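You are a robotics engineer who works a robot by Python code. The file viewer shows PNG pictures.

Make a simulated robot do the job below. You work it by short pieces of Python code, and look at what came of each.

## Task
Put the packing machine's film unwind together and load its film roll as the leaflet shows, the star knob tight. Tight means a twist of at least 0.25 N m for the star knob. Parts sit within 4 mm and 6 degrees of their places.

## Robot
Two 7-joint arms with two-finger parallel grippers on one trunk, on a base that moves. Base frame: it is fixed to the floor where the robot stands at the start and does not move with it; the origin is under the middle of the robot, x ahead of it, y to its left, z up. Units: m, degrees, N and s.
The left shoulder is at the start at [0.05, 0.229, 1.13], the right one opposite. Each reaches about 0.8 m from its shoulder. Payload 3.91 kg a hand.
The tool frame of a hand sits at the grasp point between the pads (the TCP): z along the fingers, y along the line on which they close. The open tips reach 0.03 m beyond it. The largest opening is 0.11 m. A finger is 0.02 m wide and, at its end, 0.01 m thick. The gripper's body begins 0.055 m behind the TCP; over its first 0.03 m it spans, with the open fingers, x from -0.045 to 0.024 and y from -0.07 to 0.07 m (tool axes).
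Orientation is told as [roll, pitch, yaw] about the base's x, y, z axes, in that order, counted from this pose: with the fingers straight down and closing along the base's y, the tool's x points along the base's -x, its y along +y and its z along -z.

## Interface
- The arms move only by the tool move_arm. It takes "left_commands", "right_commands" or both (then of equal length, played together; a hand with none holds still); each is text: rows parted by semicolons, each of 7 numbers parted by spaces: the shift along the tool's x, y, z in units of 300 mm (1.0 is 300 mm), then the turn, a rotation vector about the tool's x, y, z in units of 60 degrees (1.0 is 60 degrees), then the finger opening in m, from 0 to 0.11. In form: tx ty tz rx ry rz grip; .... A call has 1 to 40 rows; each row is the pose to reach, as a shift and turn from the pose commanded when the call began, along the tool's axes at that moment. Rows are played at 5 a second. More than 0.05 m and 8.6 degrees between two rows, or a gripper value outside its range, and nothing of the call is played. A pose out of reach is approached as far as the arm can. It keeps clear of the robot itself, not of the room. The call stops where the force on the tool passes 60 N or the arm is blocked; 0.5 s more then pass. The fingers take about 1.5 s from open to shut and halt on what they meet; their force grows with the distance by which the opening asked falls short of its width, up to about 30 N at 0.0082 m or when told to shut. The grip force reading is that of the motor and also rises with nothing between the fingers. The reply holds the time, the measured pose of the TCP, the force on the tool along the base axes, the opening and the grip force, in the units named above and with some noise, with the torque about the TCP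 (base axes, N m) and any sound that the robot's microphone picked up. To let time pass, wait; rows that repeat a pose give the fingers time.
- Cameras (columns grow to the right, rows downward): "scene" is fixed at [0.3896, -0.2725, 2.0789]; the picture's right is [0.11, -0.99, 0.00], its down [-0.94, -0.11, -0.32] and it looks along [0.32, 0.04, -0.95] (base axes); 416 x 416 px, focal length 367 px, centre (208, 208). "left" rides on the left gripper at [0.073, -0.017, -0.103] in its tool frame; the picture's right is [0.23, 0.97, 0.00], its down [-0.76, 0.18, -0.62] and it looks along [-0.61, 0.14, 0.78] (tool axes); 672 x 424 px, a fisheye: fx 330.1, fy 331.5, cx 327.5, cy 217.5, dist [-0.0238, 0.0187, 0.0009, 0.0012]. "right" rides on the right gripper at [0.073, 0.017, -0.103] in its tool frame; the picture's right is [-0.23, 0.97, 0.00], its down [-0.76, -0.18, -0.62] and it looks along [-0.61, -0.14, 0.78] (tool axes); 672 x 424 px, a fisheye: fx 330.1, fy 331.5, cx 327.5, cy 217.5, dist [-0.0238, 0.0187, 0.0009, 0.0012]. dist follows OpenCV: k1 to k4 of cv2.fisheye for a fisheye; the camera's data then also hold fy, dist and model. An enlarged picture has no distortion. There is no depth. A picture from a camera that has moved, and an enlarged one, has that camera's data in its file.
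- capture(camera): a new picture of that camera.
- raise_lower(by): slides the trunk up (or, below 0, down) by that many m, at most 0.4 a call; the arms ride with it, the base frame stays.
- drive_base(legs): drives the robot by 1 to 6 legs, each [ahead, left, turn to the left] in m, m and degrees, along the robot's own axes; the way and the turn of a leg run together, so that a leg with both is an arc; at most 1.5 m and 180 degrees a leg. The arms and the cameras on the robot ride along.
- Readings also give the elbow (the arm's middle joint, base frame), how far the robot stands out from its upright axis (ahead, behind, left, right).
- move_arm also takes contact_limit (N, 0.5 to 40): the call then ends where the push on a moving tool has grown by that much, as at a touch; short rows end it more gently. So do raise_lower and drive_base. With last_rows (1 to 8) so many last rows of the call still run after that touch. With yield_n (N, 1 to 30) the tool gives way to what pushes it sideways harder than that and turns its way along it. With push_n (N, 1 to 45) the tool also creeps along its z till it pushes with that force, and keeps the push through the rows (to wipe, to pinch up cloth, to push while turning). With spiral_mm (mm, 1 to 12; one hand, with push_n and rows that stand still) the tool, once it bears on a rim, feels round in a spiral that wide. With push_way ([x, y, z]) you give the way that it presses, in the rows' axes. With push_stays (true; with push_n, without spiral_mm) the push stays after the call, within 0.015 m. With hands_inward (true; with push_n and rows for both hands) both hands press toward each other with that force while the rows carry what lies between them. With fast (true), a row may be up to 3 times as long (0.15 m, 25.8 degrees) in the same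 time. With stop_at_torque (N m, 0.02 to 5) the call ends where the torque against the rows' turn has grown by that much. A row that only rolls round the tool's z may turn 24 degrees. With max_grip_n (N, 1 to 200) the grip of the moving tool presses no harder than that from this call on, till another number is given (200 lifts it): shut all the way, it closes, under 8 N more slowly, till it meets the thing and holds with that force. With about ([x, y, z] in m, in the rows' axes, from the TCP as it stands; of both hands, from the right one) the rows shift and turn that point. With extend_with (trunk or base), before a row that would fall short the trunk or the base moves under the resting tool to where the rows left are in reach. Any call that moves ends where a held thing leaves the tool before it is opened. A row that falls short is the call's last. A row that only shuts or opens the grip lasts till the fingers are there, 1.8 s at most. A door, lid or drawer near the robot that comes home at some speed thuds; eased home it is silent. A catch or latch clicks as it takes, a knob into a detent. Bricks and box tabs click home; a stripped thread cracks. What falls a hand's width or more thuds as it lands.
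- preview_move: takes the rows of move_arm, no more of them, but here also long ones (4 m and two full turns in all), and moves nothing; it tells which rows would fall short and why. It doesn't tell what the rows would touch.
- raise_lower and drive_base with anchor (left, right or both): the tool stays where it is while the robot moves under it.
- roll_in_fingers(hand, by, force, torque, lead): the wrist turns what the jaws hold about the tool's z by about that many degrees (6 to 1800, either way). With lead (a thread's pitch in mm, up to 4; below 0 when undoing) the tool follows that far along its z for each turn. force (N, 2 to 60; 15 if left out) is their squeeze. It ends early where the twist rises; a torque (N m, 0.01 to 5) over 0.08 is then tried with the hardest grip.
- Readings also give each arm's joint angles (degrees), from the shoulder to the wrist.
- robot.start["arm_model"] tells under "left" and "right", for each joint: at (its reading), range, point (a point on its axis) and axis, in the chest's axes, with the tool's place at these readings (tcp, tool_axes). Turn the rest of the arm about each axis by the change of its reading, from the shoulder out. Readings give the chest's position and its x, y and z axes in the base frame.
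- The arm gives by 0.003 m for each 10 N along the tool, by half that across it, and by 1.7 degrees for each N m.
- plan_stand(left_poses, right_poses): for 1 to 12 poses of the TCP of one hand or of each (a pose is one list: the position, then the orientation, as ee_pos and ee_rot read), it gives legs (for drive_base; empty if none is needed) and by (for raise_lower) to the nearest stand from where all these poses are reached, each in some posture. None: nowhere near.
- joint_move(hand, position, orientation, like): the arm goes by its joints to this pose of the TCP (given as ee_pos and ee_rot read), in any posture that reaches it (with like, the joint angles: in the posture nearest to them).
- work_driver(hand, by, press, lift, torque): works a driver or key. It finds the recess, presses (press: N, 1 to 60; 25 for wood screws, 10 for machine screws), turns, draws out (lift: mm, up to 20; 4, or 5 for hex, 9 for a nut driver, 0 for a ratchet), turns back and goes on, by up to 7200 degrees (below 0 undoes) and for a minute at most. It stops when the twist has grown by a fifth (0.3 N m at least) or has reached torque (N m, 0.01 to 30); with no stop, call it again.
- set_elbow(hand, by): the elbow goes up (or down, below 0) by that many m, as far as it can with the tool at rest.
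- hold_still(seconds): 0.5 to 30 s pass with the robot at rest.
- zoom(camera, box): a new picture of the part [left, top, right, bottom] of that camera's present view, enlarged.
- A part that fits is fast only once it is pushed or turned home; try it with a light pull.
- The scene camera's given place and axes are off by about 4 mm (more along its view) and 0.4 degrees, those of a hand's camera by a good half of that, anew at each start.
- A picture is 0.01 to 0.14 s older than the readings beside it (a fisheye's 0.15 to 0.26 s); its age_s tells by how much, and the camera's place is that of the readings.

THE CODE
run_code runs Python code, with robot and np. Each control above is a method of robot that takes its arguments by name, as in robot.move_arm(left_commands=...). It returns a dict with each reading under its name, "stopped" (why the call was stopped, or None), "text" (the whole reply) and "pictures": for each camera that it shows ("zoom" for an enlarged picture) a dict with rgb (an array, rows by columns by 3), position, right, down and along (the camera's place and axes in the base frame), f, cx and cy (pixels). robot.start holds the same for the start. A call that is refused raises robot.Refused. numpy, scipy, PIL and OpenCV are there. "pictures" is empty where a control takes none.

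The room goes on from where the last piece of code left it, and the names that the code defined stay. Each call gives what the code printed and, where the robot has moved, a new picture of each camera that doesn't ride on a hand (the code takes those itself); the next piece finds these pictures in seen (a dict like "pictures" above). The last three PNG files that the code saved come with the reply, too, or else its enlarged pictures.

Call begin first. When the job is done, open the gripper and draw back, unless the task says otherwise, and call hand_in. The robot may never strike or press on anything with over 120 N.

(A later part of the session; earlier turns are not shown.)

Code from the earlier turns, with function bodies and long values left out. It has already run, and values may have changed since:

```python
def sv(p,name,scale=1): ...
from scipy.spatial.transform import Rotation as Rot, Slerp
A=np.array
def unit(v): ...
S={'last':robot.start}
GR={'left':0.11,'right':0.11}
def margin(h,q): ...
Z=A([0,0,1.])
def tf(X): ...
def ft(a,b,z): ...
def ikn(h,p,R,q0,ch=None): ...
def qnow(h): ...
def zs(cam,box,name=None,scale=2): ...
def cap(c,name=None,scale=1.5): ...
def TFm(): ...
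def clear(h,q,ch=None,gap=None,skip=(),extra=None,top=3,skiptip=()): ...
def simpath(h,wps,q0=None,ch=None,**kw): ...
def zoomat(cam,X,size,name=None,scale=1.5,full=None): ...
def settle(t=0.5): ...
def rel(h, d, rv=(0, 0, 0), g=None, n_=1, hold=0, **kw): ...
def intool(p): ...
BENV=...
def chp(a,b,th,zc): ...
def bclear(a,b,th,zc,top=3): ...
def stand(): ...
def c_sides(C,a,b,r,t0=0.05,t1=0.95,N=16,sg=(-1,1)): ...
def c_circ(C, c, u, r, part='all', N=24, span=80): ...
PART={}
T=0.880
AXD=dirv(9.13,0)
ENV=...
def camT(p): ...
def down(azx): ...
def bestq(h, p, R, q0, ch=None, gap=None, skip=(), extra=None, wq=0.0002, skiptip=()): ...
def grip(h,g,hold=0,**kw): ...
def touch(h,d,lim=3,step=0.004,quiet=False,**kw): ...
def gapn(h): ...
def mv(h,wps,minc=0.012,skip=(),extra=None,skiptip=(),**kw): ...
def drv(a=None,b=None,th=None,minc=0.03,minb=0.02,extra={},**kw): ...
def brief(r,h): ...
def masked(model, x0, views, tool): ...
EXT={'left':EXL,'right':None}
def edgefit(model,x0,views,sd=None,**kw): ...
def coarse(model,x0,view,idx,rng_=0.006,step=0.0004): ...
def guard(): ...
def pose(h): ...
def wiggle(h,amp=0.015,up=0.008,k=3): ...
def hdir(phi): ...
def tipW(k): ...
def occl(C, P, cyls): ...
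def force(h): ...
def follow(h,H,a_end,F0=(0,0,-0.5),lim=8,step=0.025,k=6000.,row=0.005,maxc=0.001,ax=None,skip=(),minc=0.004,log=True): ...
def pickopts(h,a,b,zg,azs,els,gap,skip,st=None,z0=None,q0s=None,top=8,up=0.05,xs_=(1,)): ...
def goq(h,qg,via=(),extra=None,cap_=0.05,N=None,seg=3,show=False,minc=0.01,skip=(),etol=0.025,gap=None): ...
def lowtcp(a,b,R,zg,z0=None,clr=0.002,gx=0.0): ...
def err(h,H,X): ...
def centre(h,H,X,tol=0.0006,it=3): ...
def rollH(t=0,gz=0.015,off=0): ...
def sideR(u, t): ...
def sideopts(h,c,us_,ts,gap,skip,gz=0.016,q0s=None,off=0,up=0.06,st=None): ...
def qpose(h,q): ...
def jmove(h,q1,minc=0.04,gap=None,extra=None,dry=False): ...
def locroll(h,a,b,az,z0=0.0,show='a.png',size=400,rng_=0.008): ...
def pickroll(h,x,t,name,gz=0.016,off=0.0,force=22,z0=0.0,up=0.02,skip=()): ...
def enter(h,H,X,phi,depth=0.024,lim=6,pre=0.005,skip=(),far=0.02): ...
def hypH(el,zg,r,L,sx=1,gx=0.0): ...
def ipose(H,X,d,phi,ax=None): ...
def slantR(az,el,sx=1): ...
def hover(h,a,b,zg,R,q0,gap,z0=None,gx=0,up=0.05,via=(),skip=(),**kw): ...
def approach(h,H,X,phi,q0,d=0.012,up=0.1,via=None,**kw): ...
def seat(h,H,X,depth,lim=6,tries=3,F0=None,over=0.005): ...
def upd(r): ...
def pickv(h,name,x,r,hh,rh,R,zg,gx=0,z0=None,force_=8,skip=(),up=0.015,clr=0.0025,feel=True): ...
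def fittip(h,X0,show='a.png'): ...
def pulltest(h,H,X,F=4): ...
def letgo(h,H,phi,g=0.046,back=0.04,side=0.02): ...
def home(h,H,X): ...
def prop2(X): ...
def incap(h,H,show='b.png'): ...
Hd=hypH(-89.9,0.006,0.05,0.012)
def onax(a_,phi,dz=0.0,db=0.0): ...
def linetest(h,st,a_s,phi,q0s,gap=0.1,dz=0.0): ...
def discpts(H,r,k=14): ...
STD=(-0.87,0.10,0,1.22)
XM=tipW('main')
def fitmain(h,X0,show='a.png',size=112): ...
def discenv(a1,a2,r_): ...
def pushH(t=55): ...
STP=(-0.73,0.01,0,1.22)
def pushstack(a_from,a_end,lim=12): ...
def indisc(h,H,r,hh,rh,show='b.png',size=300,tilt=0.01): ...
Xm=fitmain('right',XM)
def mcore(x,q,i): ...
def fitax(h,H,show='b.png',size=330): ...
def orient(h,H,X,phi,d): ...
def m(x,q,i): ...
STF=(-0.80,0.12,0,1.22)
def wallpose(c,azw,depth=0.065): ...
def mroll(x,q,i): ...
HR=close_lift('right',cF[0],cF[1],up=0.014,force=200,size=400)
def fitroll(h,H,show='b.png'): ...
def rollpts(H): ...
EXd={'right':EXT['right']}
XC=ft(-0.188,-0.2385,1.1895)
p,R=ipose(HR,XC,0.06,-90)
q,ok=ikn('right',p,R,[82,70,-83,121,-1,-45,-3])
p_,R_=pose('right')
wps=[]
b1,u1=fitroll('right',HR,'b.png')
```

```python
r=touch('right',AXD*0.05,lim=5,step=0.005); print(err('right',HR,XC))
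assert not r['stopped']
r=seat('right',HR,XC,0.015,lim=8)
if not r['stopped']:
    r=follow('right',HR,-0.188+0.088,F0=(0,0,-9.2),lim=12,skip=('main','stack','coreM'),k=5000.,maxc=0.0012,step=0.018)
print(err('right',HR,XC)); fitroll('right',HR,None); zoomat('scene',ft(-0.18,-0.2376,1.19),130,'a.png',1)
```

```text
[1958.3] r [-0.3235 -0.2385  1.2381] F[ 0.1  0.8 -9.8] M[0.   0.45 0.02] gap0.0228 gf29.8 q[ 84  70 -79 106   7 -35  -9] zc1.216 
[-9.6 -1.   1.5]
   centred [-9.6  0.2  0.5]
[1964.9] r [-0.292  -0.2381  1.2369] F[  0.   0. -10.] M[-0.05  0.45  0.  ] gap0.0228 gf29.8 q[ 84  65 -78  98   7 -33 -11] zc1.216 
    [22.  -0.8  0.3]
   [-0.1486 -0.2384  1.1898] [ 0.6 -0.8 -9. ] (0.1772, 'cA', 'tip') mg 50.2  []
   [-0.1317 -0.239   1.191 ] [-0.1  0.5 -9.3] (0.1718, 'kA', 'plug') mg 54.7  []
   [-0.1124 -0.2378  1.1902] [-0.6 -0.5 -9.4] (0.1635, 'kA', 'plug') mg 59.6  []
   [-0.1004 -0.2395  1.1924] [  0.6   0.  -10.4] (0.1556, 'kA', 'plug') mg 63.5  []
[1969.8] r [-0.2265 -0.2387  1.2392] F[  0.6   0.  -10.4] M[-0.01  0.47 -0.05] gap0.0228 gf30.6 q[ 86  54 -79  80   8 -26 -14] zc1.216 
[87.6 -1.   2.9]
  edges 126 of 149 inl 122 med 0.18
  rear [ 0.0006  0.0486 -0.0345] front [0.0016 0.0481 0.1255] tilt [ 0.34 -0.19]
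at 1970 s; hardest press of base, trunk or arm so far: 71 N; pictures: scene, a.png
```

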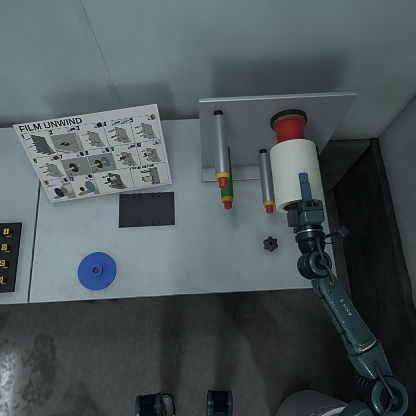

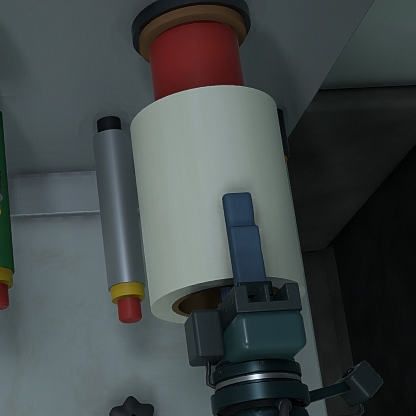

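```python
for i in range(7):
    settle(0.7); Fz=force('right')[2]; print(round(Fz,1),err('right',HR,XC))
    if Fz>-3: break
    rel('right',-Z*0.0012)
grip('right',0.033,hold=1); settle(1); EXT['right']=None; brief(S['last'],'right')
r=touch('right',-AXD*0.085,lim=3,step=0.005)
settle(); zoomat('scene',ft(-0.18,-0.2376,1.19),130,'a.png',1); cap('right','b.png',1.0)
```

```text
-9.7 [87.5 -1.3  3. ]
-7.8 [88.1 -0.1  2.2]
-5.6 [88.1 -0.3  2.3]
-2.7 [88.8 -0.8  1.2]
[1975.5] r [-0.2265 -0.238   1.2338] F[ 0.6  0.2 -0.5] M[ 0.01 -0.01  0.  ] gap0.0325 gf0.0 q[ 84  54 -78  80   6 -26 -12] zc1.215 
[1976.5] r [-0.2266 -0.2378  1.2343] F[0.1 0.1 0. ] M[-0.01 -0.01  0.03] gap0.0325 gf0.1 q[ 84  54 -78  80   6 -26 -13] zc1.215 
[1980.4] r [-0.3099 -0.2372  1.2335] F[-0.1  0.1 -0.5] M[-0.01  0.02 -0.04] gap0.0325 gf0.1 q[ 80  68 -75 103   5 -34 -10] zc1.215
at 1981 s; hardest press of base, trunk or arm so far: 71 N; pictures: scene, a.png, b.png
```

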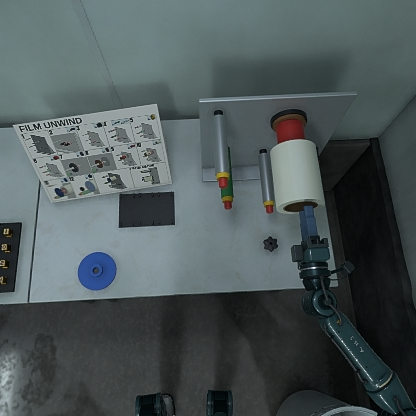

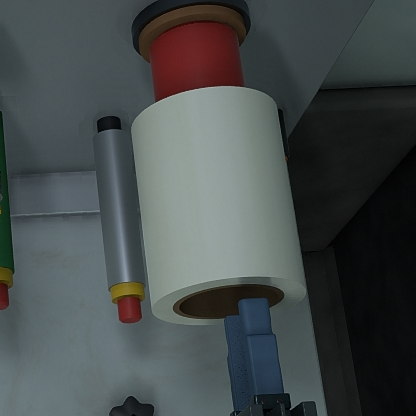

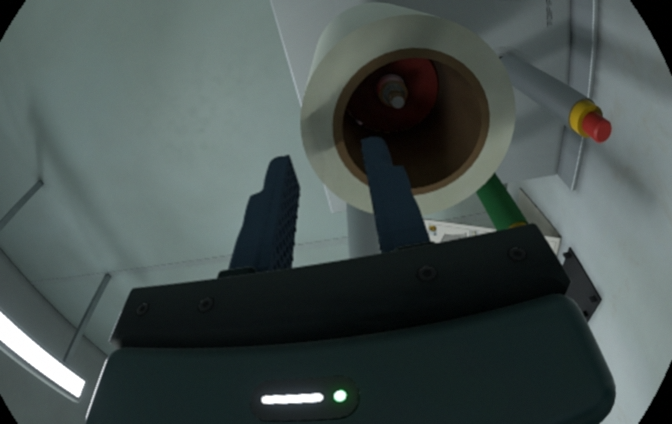

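```python
print(stand())
r=robot.capture(camera='right')
from PIL import Image
Image.fromarray(r['pictures']['right']['rgb']).save('r.png')
r2=robot.capture(camera='scene')
Image.fromarray(r2['pictures']['scene']['rgb']).resize((832,832)).save('s.png')
print(r['text'])
```

```text
[-0.9415  0.1198 -0.1183  1.2151]
taken
at 1981 s; hardest press of base, trunk or arm so far: 71 N; pictures: r.png, s.png
```

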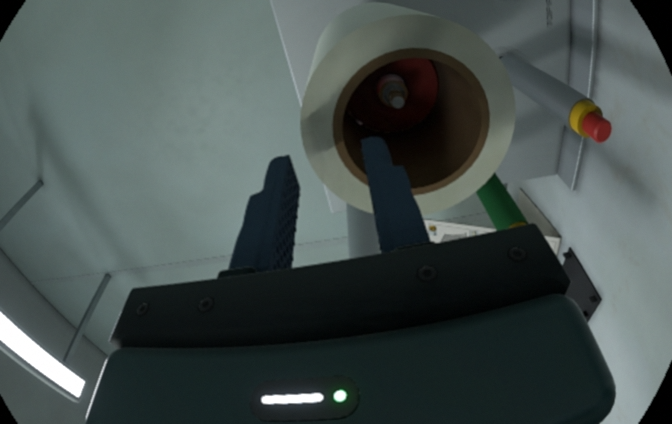

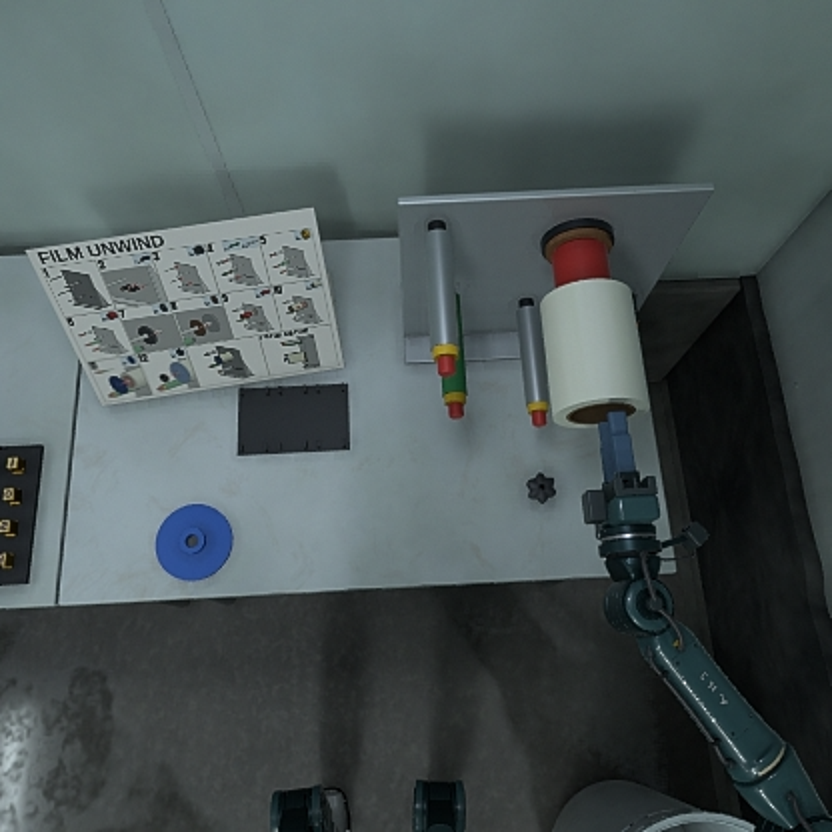

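```python
r=robot.zoom(camera='scene',box=[45,140,180,210])
im=Image.fromarray(r['pictures']['zoom']['rgb']); print(im.size); im.resize((im.size[0]*2,im.size[1]*2),Image.LANCZOS).save('a.png')
import os,glob
print(sorted(glob.glob('*.png')))
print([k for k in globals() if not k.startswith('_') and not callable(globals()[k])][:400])
```

```text
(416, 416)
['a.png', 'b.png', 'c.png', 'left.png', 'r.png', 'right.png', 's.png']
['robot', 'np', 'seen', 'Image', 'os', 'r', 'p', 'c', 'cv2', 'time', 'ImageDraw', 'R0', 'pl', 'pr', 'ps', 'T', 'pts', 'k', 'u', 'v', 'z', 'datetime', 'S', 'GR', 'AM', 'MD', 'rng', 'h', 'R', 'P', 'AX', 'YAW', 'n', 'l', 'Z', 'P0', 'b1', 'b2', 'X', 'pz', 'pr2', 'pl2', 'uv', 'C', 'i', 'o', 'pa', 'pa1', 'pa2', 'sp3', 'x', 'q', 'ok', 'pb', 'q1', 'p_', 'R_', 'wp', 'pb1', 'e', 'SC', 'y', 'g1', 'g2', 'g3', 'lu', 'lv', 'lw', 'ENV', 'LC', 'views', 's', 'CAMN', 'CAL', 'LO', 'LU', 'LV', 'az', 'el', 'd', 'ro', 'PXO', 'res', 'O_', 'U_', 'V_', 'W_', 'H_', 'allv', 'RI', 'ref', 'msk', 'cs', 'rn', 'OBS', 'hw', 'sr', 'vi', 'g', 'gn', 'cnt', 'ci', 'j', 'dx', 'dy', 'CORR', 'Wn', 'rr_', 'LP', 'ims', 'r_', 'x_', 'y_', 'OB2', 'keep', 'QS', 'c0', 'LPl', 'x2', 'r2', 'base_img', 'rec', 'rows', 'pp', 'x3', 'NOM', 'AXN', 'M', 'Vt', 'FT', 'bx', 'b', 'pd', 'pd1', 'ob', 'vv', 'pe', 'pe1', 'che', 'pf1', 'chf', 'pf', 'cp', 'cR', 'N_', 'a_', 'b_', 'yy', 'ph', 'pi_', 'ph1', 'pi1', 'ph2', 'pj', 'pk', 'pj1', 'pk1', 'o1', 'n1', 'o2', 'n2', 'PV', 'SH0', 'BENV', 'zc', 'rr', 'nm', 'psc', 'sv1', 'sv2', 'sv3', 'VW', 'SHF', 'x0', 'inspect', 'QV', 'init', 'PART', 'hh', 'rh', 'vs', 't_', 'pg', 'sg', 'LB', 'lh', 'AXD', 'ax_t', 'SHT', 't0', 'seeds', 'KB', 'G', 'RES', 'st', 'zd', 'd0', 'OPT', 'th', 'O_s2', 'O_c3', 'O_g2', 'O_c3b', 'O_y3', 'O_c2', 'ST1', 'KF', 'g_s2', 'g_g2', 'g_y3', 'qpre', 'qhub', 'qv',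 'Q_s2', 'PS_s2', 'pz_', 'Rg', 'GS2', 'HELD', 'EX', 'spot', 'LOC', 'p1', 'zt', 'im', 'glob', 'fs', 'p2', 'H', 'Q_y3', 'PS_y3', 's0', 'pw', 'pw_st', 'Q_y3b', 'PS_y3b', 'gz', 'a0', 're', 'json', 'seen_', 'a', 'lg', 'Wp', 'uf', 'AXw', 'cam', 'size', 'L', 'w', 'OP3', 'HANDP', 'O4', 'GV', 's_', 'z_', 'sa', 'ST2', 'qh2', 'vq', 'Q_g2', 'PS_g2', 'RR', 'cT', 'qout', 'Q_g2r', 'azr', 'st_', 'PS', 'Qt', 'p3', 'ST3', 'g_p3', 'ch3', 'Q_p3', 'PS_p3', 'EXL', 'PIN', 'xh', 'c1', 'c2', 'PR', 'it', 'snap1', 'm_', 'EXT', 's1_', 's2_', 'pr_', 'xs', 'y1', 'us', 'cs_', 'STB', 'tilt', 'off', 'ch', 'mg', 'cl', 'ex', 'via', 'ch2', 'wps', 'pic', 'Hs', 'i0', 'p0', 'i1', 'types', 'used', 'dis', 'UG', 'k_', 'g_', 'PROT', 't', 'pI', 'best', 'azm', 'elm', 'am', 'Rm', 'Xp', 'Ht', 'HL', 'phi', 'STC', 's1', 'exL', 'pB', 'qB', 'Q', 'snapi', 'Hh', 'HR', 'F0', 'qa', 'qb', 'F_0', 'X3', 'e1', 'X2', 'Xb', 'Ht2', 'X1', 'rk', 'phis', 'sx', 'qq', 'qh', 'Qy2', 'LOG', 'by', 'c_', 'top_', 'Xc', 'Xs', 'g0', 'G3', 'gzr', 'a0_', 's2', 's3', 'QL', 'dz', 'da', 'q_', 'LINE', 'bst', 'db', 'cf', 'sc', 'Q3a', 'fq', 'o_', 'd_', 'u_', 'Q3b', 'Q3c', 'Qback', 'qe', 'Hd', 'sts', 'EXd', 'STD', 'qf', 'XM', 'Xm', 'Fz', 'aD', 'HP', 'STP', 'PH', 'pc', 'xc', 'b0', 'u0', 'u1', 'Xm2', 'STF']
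at 1981 s; hardest press of base, trunk or arm so far: 71 N; pictures: a.png
```

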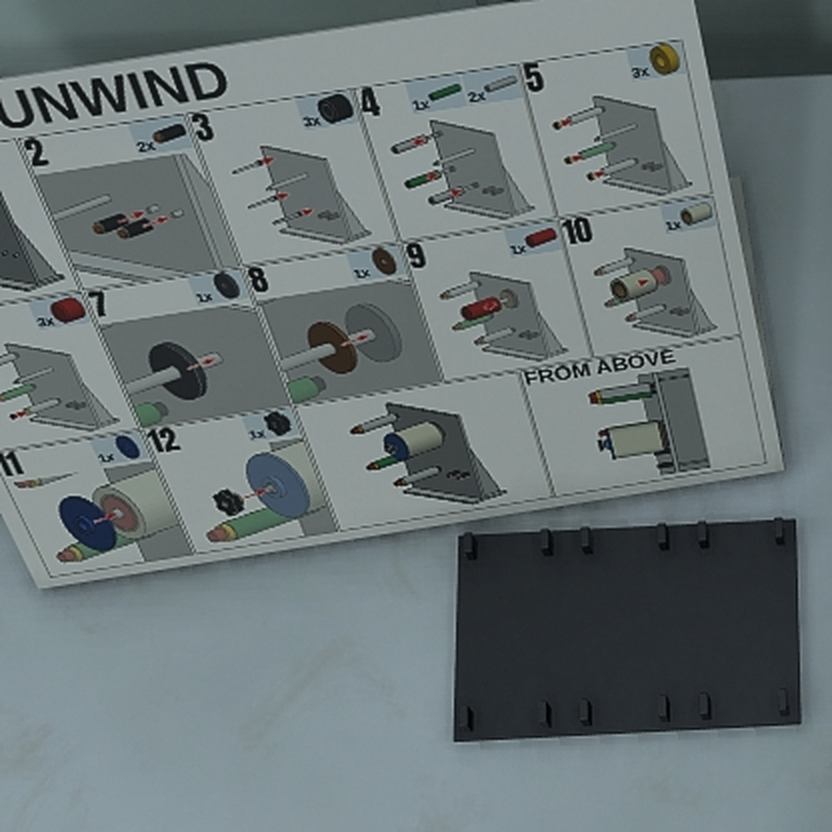

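```python
h='right'
print(list(ENV.keys()))
grip(h,0.081,hold=1)
p_,R_=onax(-0.303,-90,dz=-0.0015,db=-0.0008)
print(tf(p_),tf(pose(h)[0]),np.degrees(Rot.from_matrix(R_@pose(h)[1].T).as_rotvec()))
print(simpath(h,[(p_,R_),onax(-0.212,-90,dz=-0.0015,db=-0.0008)],gap=0.081,skip=('coreM',)))
```

```text
['table', 'wall', 'rwall', 'plate', 'foot', 'gusL', 'gusR', 'leaf', 'prop', 's1', 's2', 's3', 'main', 'knob', 'rack', 'blue', 'sensA', 'self', 'sensB', 'spA', 'spB', 'spC', 'rC', 'rB', 'rA', 'cB', 'cA', 'cC', 'kA', 'kB', 'kC', 'stack', 'coreM']
[1982.1] r [-0.3102 -0.2372  1.2336] F[ 0.2 -0.   0.2] M[-0.02 -0.03  0.01] gap0.0812 gf0.1 q[ 80  68 -75 103   5 -34 -10] zc1.215 
[-0.303  -0.2384  1.1889] [-0.3102 -0.2372  1.2336] [-0.3576  0.9551 -0.1683]
{'ok': True, 'worst': (0.0288, 'main', 'finger'), 'margin': 41.8, 'q': array([ 78.,  51., -76.,  75.,  -2., -24.,  -7.])}
at 1982 s; hardest press of base, trunk or arm so far: 71 N; pictures: scene
```

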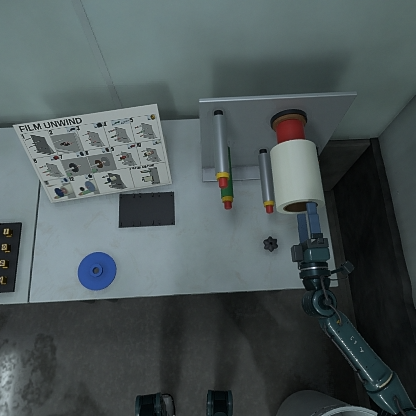

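```python
mv(h,(p_,R_),step=0.01,contact_limit=5); settle(1); brief(S['last'],h)
f=cap(h); Image.fromarray(f['rgb']).save('a.png')
```

```text
[1985.0] r [-0.304  -0.2388  1.1902] F[1.  0.3 0.4] M[0.02 0.01 0.  ] gap0.0812 gf0.0 q[ 74  67 -74 101  -3 -33  -4] zc1.215 
     clear [(0.0657, 'main', 'tip'), (0.0846, 'coreM', 'tip')]
[1986.0] r [-0.3041 -0.239   1.1901] F[ 0.6 -0.6  0.1] M[-0.02  0.    0.02] gap0.0812 gf0.0 q[ 74  67 -74 101  -3 -33  -4] zc1.215
at 1986 s; hardest press of base, trunk or arm so far: 71 N; pictures: scene, a.png
```

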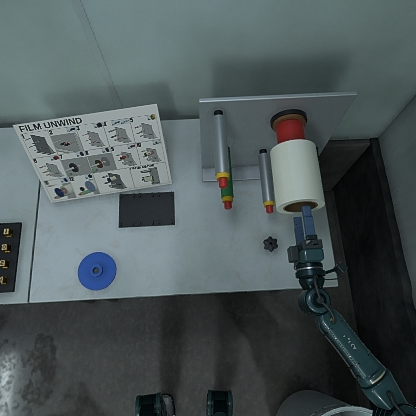

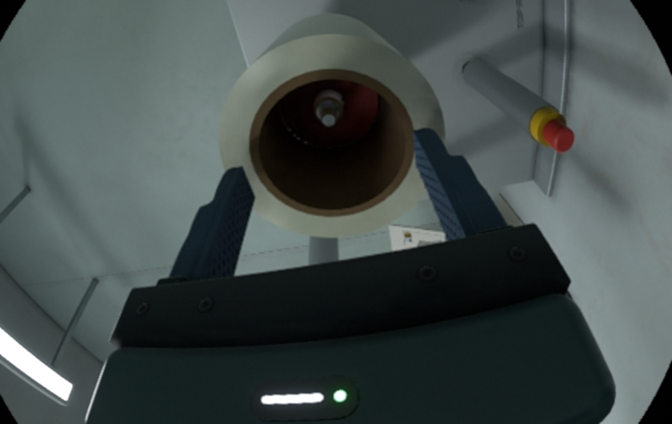

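```python
for i in range(3):
    r=touch(h,AXD*0.02,lim=16,step=0.004,quiet=True)
    print(tf(pose(h)[0]),(force(h)@TFm()).round(1),r['stopped'])
    if r['stopped']: break
f=cap(h); Image.fromarray(f['rgb']).save('a.png')
```

```text
[-0.2843 -0.2388  1.1906] [-1.4  0.1  0.5] None
[-0.2658 -0.2397  1.1895] [-3.3 -1.5 -0.9] None
[-0.2452 -0.239   1.1902] [-0.8 -0.7  0.1] None
at 1990 s; hardest press of base, trunk or arm so far: 71 N; pictures: scene, a.png
```

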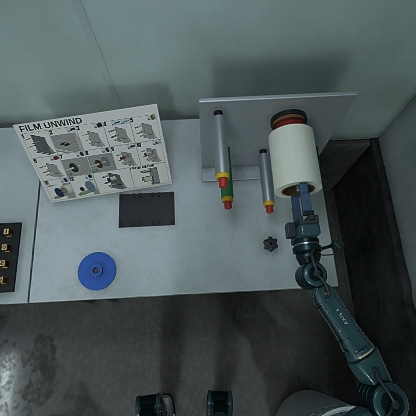

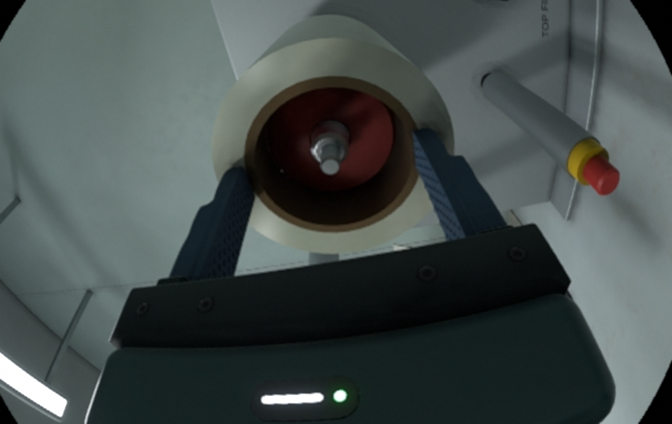

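```python
for d_ in (0.02,0.02):
    r=touch(h,AXD*d_,lim=12,step=0.003,quiet=True)
    print(tf(pose(h)[0]),(force(h)@TFm()).round(1),r['stopped'])
    if r['stopped']: break
r=settle(1); brief(r,h)
f=cap(h); Image.fromarray(f['rgb']).save('a.png')
sv(zoomat('scene',ft(-0.1,-0.238,1.19),90),'b.png',1.5)
```

```text
[-0.2281 -0.2384  1.1885] [-1.7  0.3 -0.9] stopped in row 7 (right hand): the force on the tool changed by as much as was asked; the commanded pose now lies on the row's line, as far along as the tool got
[1993.5] r [-0.2281 -0.2386  1.1882] F[-1.5 -0.8 -0.6] M[-0.   -0.01  0.01] gap0.0813 gf0.5 q[ 78  54 -76  80  -2 -25  -6] zc1.217
at 1993 s; hardest press of base, trunk or arm so far: 71 N; pictures: scene, a.png, b.png
```

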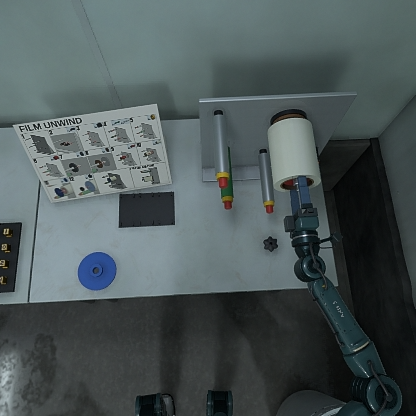

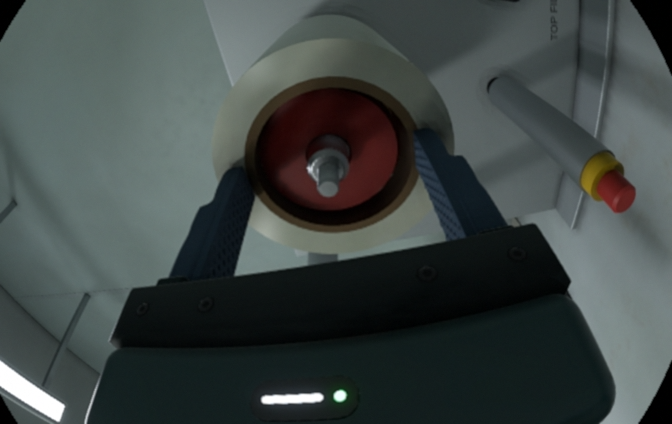

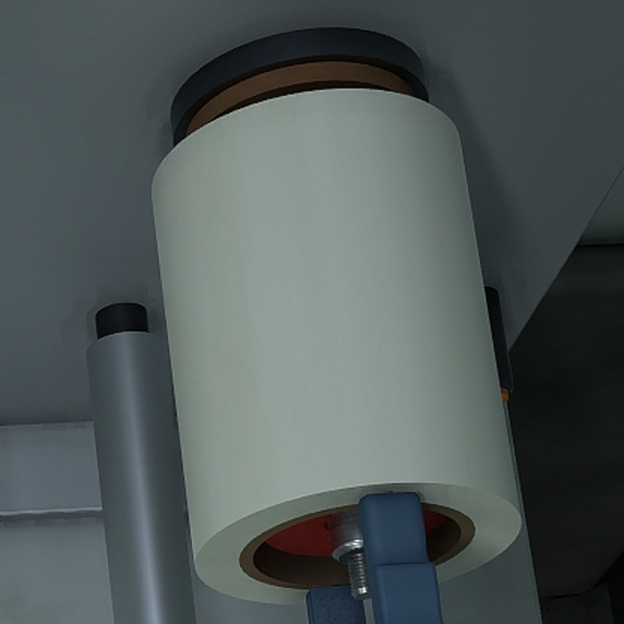

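```python
for d_ in (0.006,0.006,0.006):
    r=touch(h,AXD*d_,lim=14,step=0.002,quiet=True)
    print(tf(pose(h)[0]),(force(h)@TFm()).round(1),r['stopped'])
    if r['stopped']: break
r=settle(1); brief(r,h)
f=cap(h); Image.fromarray(f['rgb']).save('a.png')
sv(zoomat('scene',ft(-0.1,-0.238,1.19),90),'b.png',1.5)
```

```text
[-0.2241 -0.2393  1.1901] [-4.7 -0.1  0.1] None
[-0.2162 -0.2386  1.1908] [-3.1 -1.4 -0.4] None
[-0.2152 -0.2384  1.1902] [-14.9  -0.6  -2.3] None
[1997.5] r [-0.2152 -0.2384  1.1902] F[-15.3  -0.5  -2.2] M[ 0.01 -0.04 -0.05] gap0.0812 gf0.0 q[ 78  51 -76  76  -2 -23  -7] zc1.217
at 1997 s; hardest press of base, trunk or arm so far: 71 N; pictures: scene, a.png, b.png
```

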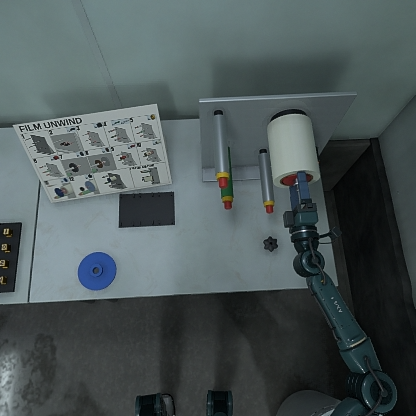

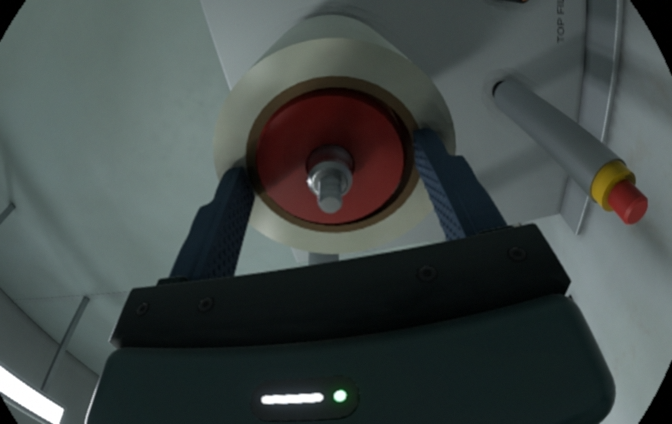

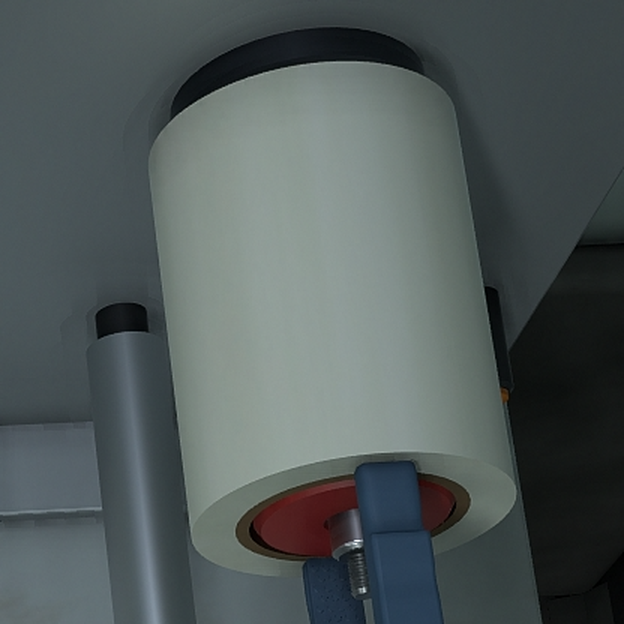

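```python
rel(h,-AXD*0.03,n_=6); 
ENV['rollM']=discenv(-0.186,-0.025,0.0605)
settle(1); brief(S['last'],h)
Xm3=fitmain(h,Xm,show='a.png',size=130); print(tf(Xm3),tf(Xm),tf(XM))
sv(zoomat(h,Xm,260),'b.png',1.5)
```

```text
[1999.9] r [-0.2405 -0.2386  1.1896] F[-1.   0.1 -0.3] M[0.01 0.01 0.01] gap0.0813 gf0.1 q[ 77  56 -75  84  -2 -26  -6] zc1.217 
  edges 37 of 64 inl 30 med 0.31
  main off (b,z) mm [0.59 0.52]
[-0.2013 -0.2383  1.1902] [-0.2013 -0.2389  1.1896] [-0.2013 -0.2376  1.1904]
at 2000 s; hardest press of base, trunk or arm so far: 71 N; pictures: scene, a.png, b.png
```

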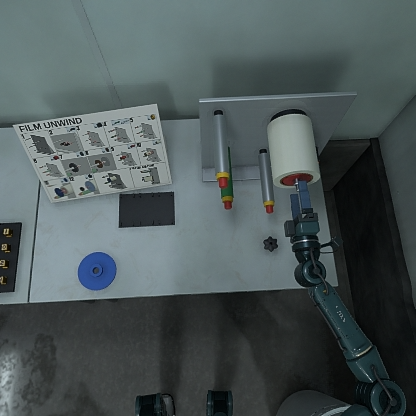

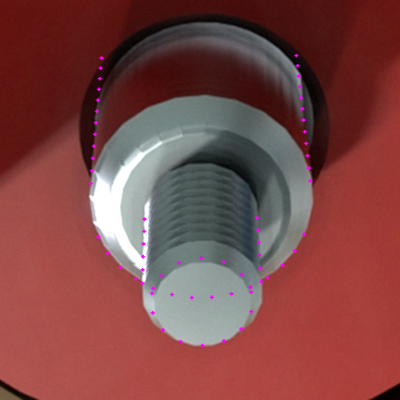

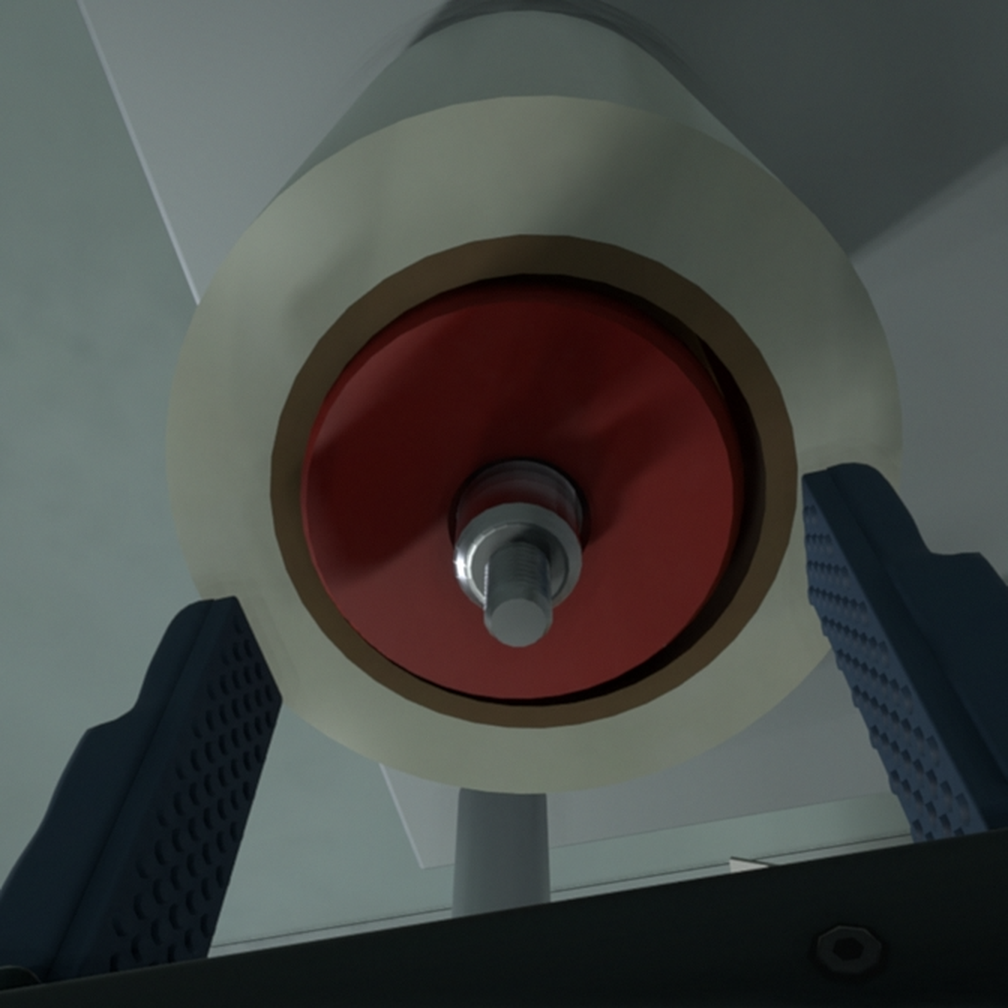

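```python
mv(h,onax(-0.34,-90),step=0.02)
print(STD,STP,STF); print(Hd); print(PART.get('blue'),PART.get('knob'))
```

```text
[2003.1] r [-0.3402 -0.2381  1.1912] F[-1.1  0.8 -0.7] M[-0.   -0.03 -0.04] gap0.0813 gf0.1 q[ 71  72 -72 110  -4 -36  -2] zc1.217 
     clear [(0.1005, 'main', 'tip'), (0.1223, 'coreM', 'tip')]
(-0.87, 0.1, 0, 1.22) (-0.73, 0.01, 0, 1.22) (-0.8, 0.12, 0, 1.22)
{'R': array([[ 0.987 ,  0.1607,  0.0017],
       [ 0.1607, -0.987 ,  0.0003],
       [ 0.0017,  0.    , -1.    ]]), 'loc': array([-0.    ,  0.    ,  0.0315]), 'base': array([-0.    ,  0.    ,  0.0315]), 'ax': array([-0.0017,  0.    ,  1.    ]), 'r': 0.05, 'L': 0.012}
[-0.3452  0.3608  0.0616  0.8909  0.8847  0.005 ] None
at 2003 s; hardest press of base, trunk or arm so far: 71 N; pictures: scene
```

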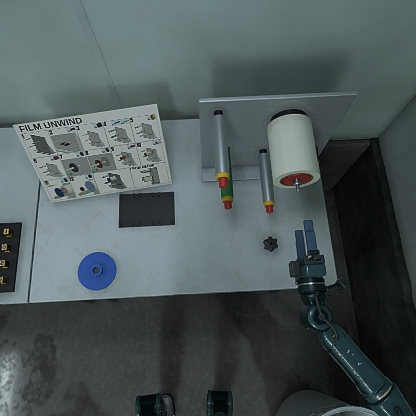

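```python
res=[]
for st in [(-0.80,0.33,0,1.217),(-0.76,0.40,0,1.217),(-0.78,0.45,0,1.217),(-0.75,0.33,10,1.217),(-0.78,0.55,0,1.217),(-0.74,0.50,0,1.217),(-0.72,0.3,0,1.217)]:
    ch=chp(*st)
    for az in (0,-30,-60,-90):
        R_=down(az); p_=ft(-0.345,0.361,T+0.04)
        q,ok=bestq('right',p_,R_,A([90,30,-90,80,90,-85,-100-az],float),ch=ch,gap=0.06,skip=('blue',),skiptip=('table',))
        print(st,az,ok,q.round(),round(margin('right',q)),clear('right',q,ch,0.06,('blue',),None,1,('table',))[0],bclear(*st,top=1)[0],clear('left',qnow('left'),ch,top=1)[0])
```

```text
(-0.8, 0.33, 0, 1.217) 0 True [  81.    7.  -98.   80.   83.  -80. -106.] 30 (0.095, 'table', 'body') (0.167, 'legL', 'thigh') (0.3899, 'table', 'upper')
(-0.8, 0.33, 0, 1.217) -30 True [ 81.   7. -98.  80.  83. -80. -76.] 30 (0.095, 'table', 'body') (0.167, 'legL', 'thigh') (0.3899, 'table', 'upper')
(-0.8, 0.33, 0, 1.217) -60 True [ 81.   7. -98.  80.  83. -80. -46.] 30 (0.095, 'table', 'body') (0.167, 'legL', 'thigh') (0.3899, 'table', 'upper')
(-0.8, 0.33, 0, 1.217) -90 True [ 81.   7. -98.  80.  83. -80. -16.] 30 (0.095, 'table', 'body') (0.167, 'legL', 'thigh') (0.3899, 'table', 'upper')
(-0.76, 0.4, 0, 1.217) 0 True [  81.   22.  -99.   99.   80.  -80. -101.] 35 (0.095, 'table', 'body') (0.121, 'legL', 'thigh') (0.3637, 'table', 'upper')
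(-0.76, 0.4, 0, 1.217) -30 True [ 81.  22. -99.  99.  80. -80. -71.] 35 (0.095, 'table', 'body') (0.121, 'legL', 'thigh') (0.3637, 'table', 'upper')
(-0.76, 0.4, 0, 1.217) -60 True [ 81.  22. -99.  99.  80. -80. -41.] 35 (0.095, 'table', 'body') (0.121, 'legL', 'thigh') (0.3637, 'table', 'upper')
(-0.76, 0.4, 0, 1.217) -90 True [ 81.  22. -99.  99.  80. -80. -11.] 35 (0.095, 'table', 'body') (0.121, 'legL', 'thigh') (0.3637, 'table', 'upper')
(-0.78, 0.45, 0, 1.217) 0 True [  81.   29.  -98.  100.   80.  -79. -108.] 36 (0.095, 'table', 'plug') (0.149, 'legL', 'thigh') (0.3766, 'table', 'upper')
(-0.78, 0.45, 0, 1.217) -30 True [ 81.  29. -98. 100.  80. -79. -78.] 36 (0.095, 'table', 'body') (0.149, 'legL', 'thigh') (0.3766, 'table', 'upper')
(-0.78, 0.45, 0, 1.217) -60 True [ 81.  29. -98. 100.  80. -79. -48.] 36 (0.095, 'table', 'body') (0.149, 'legL', 'thigh') (0.3766, 'table', 'upper')
(-0.78, 0.45, 0, 1.217) -90 True [ 81.  29. -98. 100.  80. -79. -18.] 36 (0.095, 'table', 'body') (0.149, 'legL', 'thigh') (0.3766, 'table', 'upper')
(-0.75, 0.33, 10, 1.217) 0 True [ 81.  22. -99. 102.  79. -80. -89.] 35 (0.095, 'table', 'body') (0.1373, 'legL', 'thigh') (0.3835, 'table', 'upper')
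(-0.75, 0.33, 10, 1.217) -30 True [ 81.  22. -99. 102.  79. -80. -59.] 35 (0.095, 'table', 'body') (0.1373, 'legL', 'thigh') (0.3835, 'table', 'upper')
(-0.75, 0.33, 10, 1.217) -60 True [ 81.  22. -99. 102.  79. -80. -29.] 35 (0.095, 'table', 'body') (0.1373, 'legL', 'thigh') (0.3835, 'table', 'upper')
(-0.75, 0.33, 10, 1.217) -90 True [ 81.  22. -99. 102.  79. -80.   1.] 35 (0.095, 'table', 'body') (0.1373, 'legL', 'thigh') (0.3835, 'table', 'upper')
(-0.78, 0.55, 0, 1.217) 0 True [  81.   46.  -98.  105.   80.  -78. -119.] 37 (0.095, 'table', 'body') (0.1536, 'legL2', 'thigh') (0.3766, 'table', 'upper')
(-0.78, 0.55, 0, 1.217) -30 True [ 81.  46. -98. 105.  80. -78. -89.] 37 (0.095, 'table', 'body') (0.1536, 'legL2', 'thigh') (0.3766, 'table', 'upper')
(-0.78, 0.55, 0, 1.217) -60 True [ 81.  46. -98. 105.  80. -78. -59.] 37 (0.095, 'table', 'body') (0.1536, 'legL2', 'thigh') (0.3766, 'table', 'upper')
(-0.78, 0.55, 0, 1.217) -90 True [ 81.  46. -98. 105.  80. -78. -29.] 37 (0.095, 'table', 'body') (0.1536, 'legL2', 'thigh') (0.3766, 'table', 'upper')
(-0.74, 0.5, 0, 1.217) 0 True [  81.   41.  -99.  113.   77.  -79. -106.] 31 (0.0951, 'table', 'body') (0.111, 'legL2', 'thigh') (0.3514, 'table', 'upper')
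(-0.74, 0.5, 0, 1.217) -30 True [ 81.  41. -99. 113.  77. -79. -76.] 31 (0.0951, 'table', 'body') (0.111, 'legL2', 'thigh') (0.3514, 'table', 'upper')
(-0.74, 0.5, 0, 1.217) -60 True [ 81.  41. -99. 113.  77. -79. -46.] 31 (0.0951, 'table', 'body') (0.111, 'legL2', 'thigh') (0.3514, 'table', 'upper')
(-0.74, 0.5, 0, 1.217) -90 True [ 81.  41. -99. 113.  77. -79. -16.] 31 (0.0951, 'table', 'body') (0.111, 'legL2', 'thigh') (0.3514, 'table', 'upper')
(-0.72, 0.3, 0, 1.217) 0 True [ 81.   5. -99.  93.  80. -80. -90.] 28 (0.095, 'table', 'body') (0.1003, 'legL', 'shin') (0.3397, 'table', 'upper')
(-0.72, 0.3, 0, 1.217) -30 True [ 81.   5. -99.  93.  80. -80. -60.] 28 (0.095, 'table', 'body') (0.1003, 'legL', 'shin') (0.3397, 'table', 'upper')
(-0.72, 0.3, 0, 1.217) -60 True [ 81.   5. -99.  93.  80. -80. -30.] 28 (0.095, 'table', 'body') (0.1003, 'legL', 'shin') (0.3397, 'table', 'upper')
(-0.72, 0.3, 0, 1.217) -90 True [ 81.   5. -99.  93.  80. -80.   0.] 28 (0.095, 'table', 'body') (0.1003, 'legL', 'shin') (0.3397, 'table', 'upper')
at 2003 s; hardest press of base, trunk or arm so far: 71 N; pictures: none, as the robot has not moved
```

```python
print(tf(pose('left')[0]),pose('left')[1].round(2)); print(S['last']['text'])
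f=cap('left'); Image.fromarray(f['rgb']).save('a.png')
print(list(BENV.keys()))
```

```text
[-0.7426  0.7611  1.3548] [[ 0.21  0.87  0.45]
 [ 0.48 -0.49  0.73]
 [ 0.85  0.06 -0.52]]
clock: 2003.1
left_ee_pos: [0.0794, 0.4412, 1.3548]
left_ee_rot: [6.9, 58.6, -113.6]
left_ft_force: [0.6, -0.2, -0.2]
left_moment: [-0.03, -0.02, 0.01]
left_finger_gap: 0.0379
left_finger_force: 0.2
left_joint angles: [101.8, 116.7, -43.3, 111.6, -111.1, 97.0, 32.3]
left_elbow: [-0.1723, 0.2693, 1.2026]
right_ee_pos: [0.6372, -0.4803, 1.1912]
right_ee_rot: [-90.0, -0.3, 99.1]
right_ft_force: [-1.2, 0.6, -0.7]
right_moment: [0.0, -0.03, -0.04]
right_finger_gap: 0.0813
right_finger_force: 0.1
right_joint angles: [70.7, 72.3, -72.1, 109.5, -3.7, -36.0, -2.0]
right_elbow: [0.2234, -0.7093, 1.1879]
right joints allow a turn about the tool's z of: [310.0, -200.0]
trunk travel left (down, up): [-0.437, 0.066]
robot x, y, heading: [-0.0149, -0.2239, 9.1]
stands out: [0.632, 0.295, 0.682, 0.584]
chest position: [-0.0159, -0.2225, 1.2166]
chest axes: [[0.9873, 0.1587, 0.0002], [-0.1587, 0.9873, 0.0001], [-0.0002, -0.0001, 1.0]]
hardest press of base, trunk or arm so far: 71 N
stops so far: 2
['top', 'apron', 'legR', 'legL', 'legL2', 'drum', 'rwall']
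at 2003 s; hardest press of base, trunk or arm so far: 71 N; pictures: a.png
```

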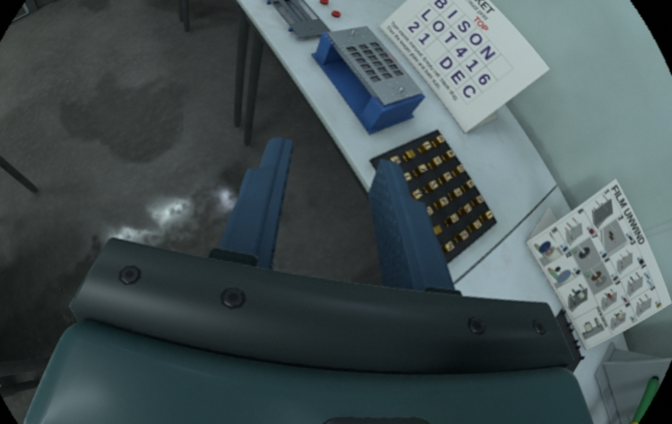

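```python
h='right'; STB=(-0.80,0.35,0,1.217); ch=chp(*STB)
qv,ok=ikn(h,ft(-0.345,0.361,T+0.16),down(-90),A([81,10,-98,82,83,-80,-16.]),ch); print(qv.round(),ok)
GR[h]=0.062
goq(h,qv,minc=0.03)
print(tf(pose(h)[0]),qnow(h).round())
```

```text
[ 92.  12. -90.  87.  92. -90. -15.] True
  path 10 worst 0.054 kB tip 5
[2010.6] r [-0.4901  0.1316  1.0395] F[-0.7 -0.5  0. ] M[-0.04 -0.03  0.03] gap0.0624 gf0.2 q[ 91  12 -89  88  91 -91 -15] zc1.219 
[-0.4901  0.1316  1.0395] [ 91.  12. -89.  88.  91. -91. -15.]
at 2011 s; hardest press of base, trunk or arm so far: 71 N; pictures: scene
```

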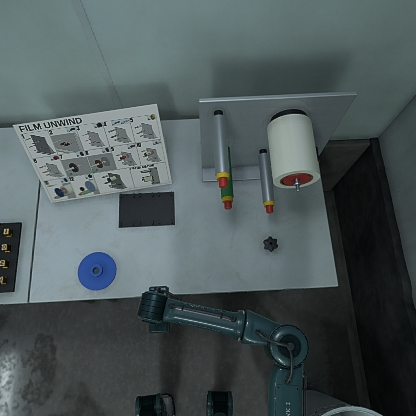

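```python
drv(-0.80,0.35,None)
settle(1)
Rb=down(-90)
mv(h,(ft(-0.345,0.361,T+0.09),Rb),step=0.015); settle(1)
f=cap(h); Image.fromarray(f['rgb']).save('a.png')
sv(zoomat(h,ft(-0.345,0.361,T+0.01),300,full=f),'b.png',1.3)
```

```text
stand [-0.8006  0.3502 -0.3792  1.2191] None sweep ((0.1116, 'blue', 'tip', 'right'), (0.1652, 'legL', 'thigh')) []
[2015.9] r [-0.3423  0.3615  0.9688] F[-0.1 -0.4 -0.2] M[0.01 0.04 0.01] gap0.0624 gf0.0 q[ 84  11 -93  84  84 -86 -17] zc1.219 
     clear [(0.0403, 'blue', 'tip'), (0.0583, 'table', 'tip')]
at 2017 s; hardest press of base, trunk or arm so far: 71 N; pictures: scene, a.png, b.png
```

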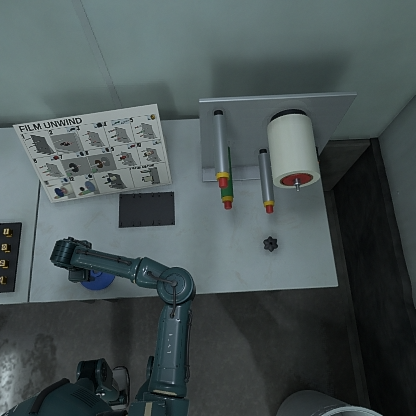

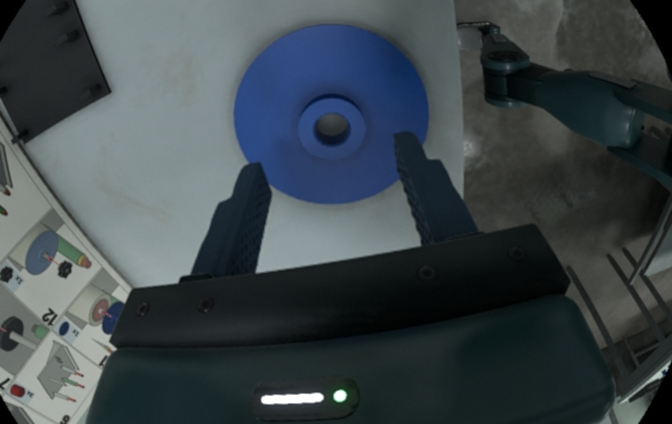

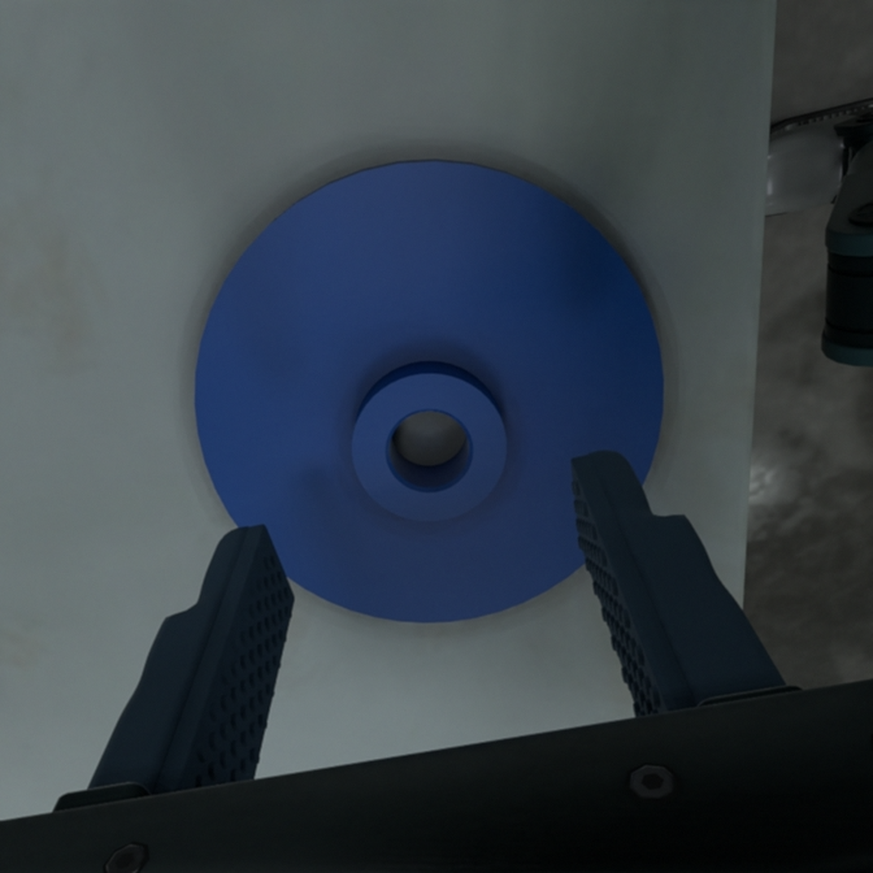

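```python
p=zoomat(h,ft(-0.345,0.361,T+0.01),230,full=f); q=camT(p)
def mblue(x,q,i):
    C=q['position']; top=ft(x[0],x[1],T+x[2]); rim=ft(x[0],x[1],T+x[3]); bot=ft(x[0],x[1],T)
    return [c_circ(C,rim,Z,x[4],'far',30,80),c_circ(C,top,Z,x[5],'all',30),c_circ(C,top,Z,x[6],'all',24),c_circ(C,bot,Z,x[6],'far',10,55),c_circ(C,rim,Z,x[5],'near',10,50),c_circ(C,bot,Z,x[4],'near',16,40)]
x0=A([-0.345,0.361,0.018,0.006,0.062,0.02,0.0107])
mm=masked(mblue,x0,[(p,q)],[(*pose(h),gapn(h))])
x=coarse(mm,x0,(p,q),(0,1),0.006)
x=edgefit(mm,x,[(p,q)],sd=[.01,.01,.003,.001,.002,.002,.001],ws=(6,4,3),show='a.png',w_=800,gain=2.0,minedge=0.02); print(x); xb=x
z=robot.zoom(camera='right',box=[0,190,170,400])['pictures']['zoom']['rgb']; Image.fromarray(z).rotate(135,expand=True,resample=Image.BICUBIC).save('b.png')
```

```text
edges 102 of 111 inl 98 med 0.11
[-0.3455  0.361   0.0171  0.0074  0.0613  0.0198  0.0112]
at 2017 s; hardest press of base, trunk or arm so far: 71 N; pictures: a.png, b.png
```

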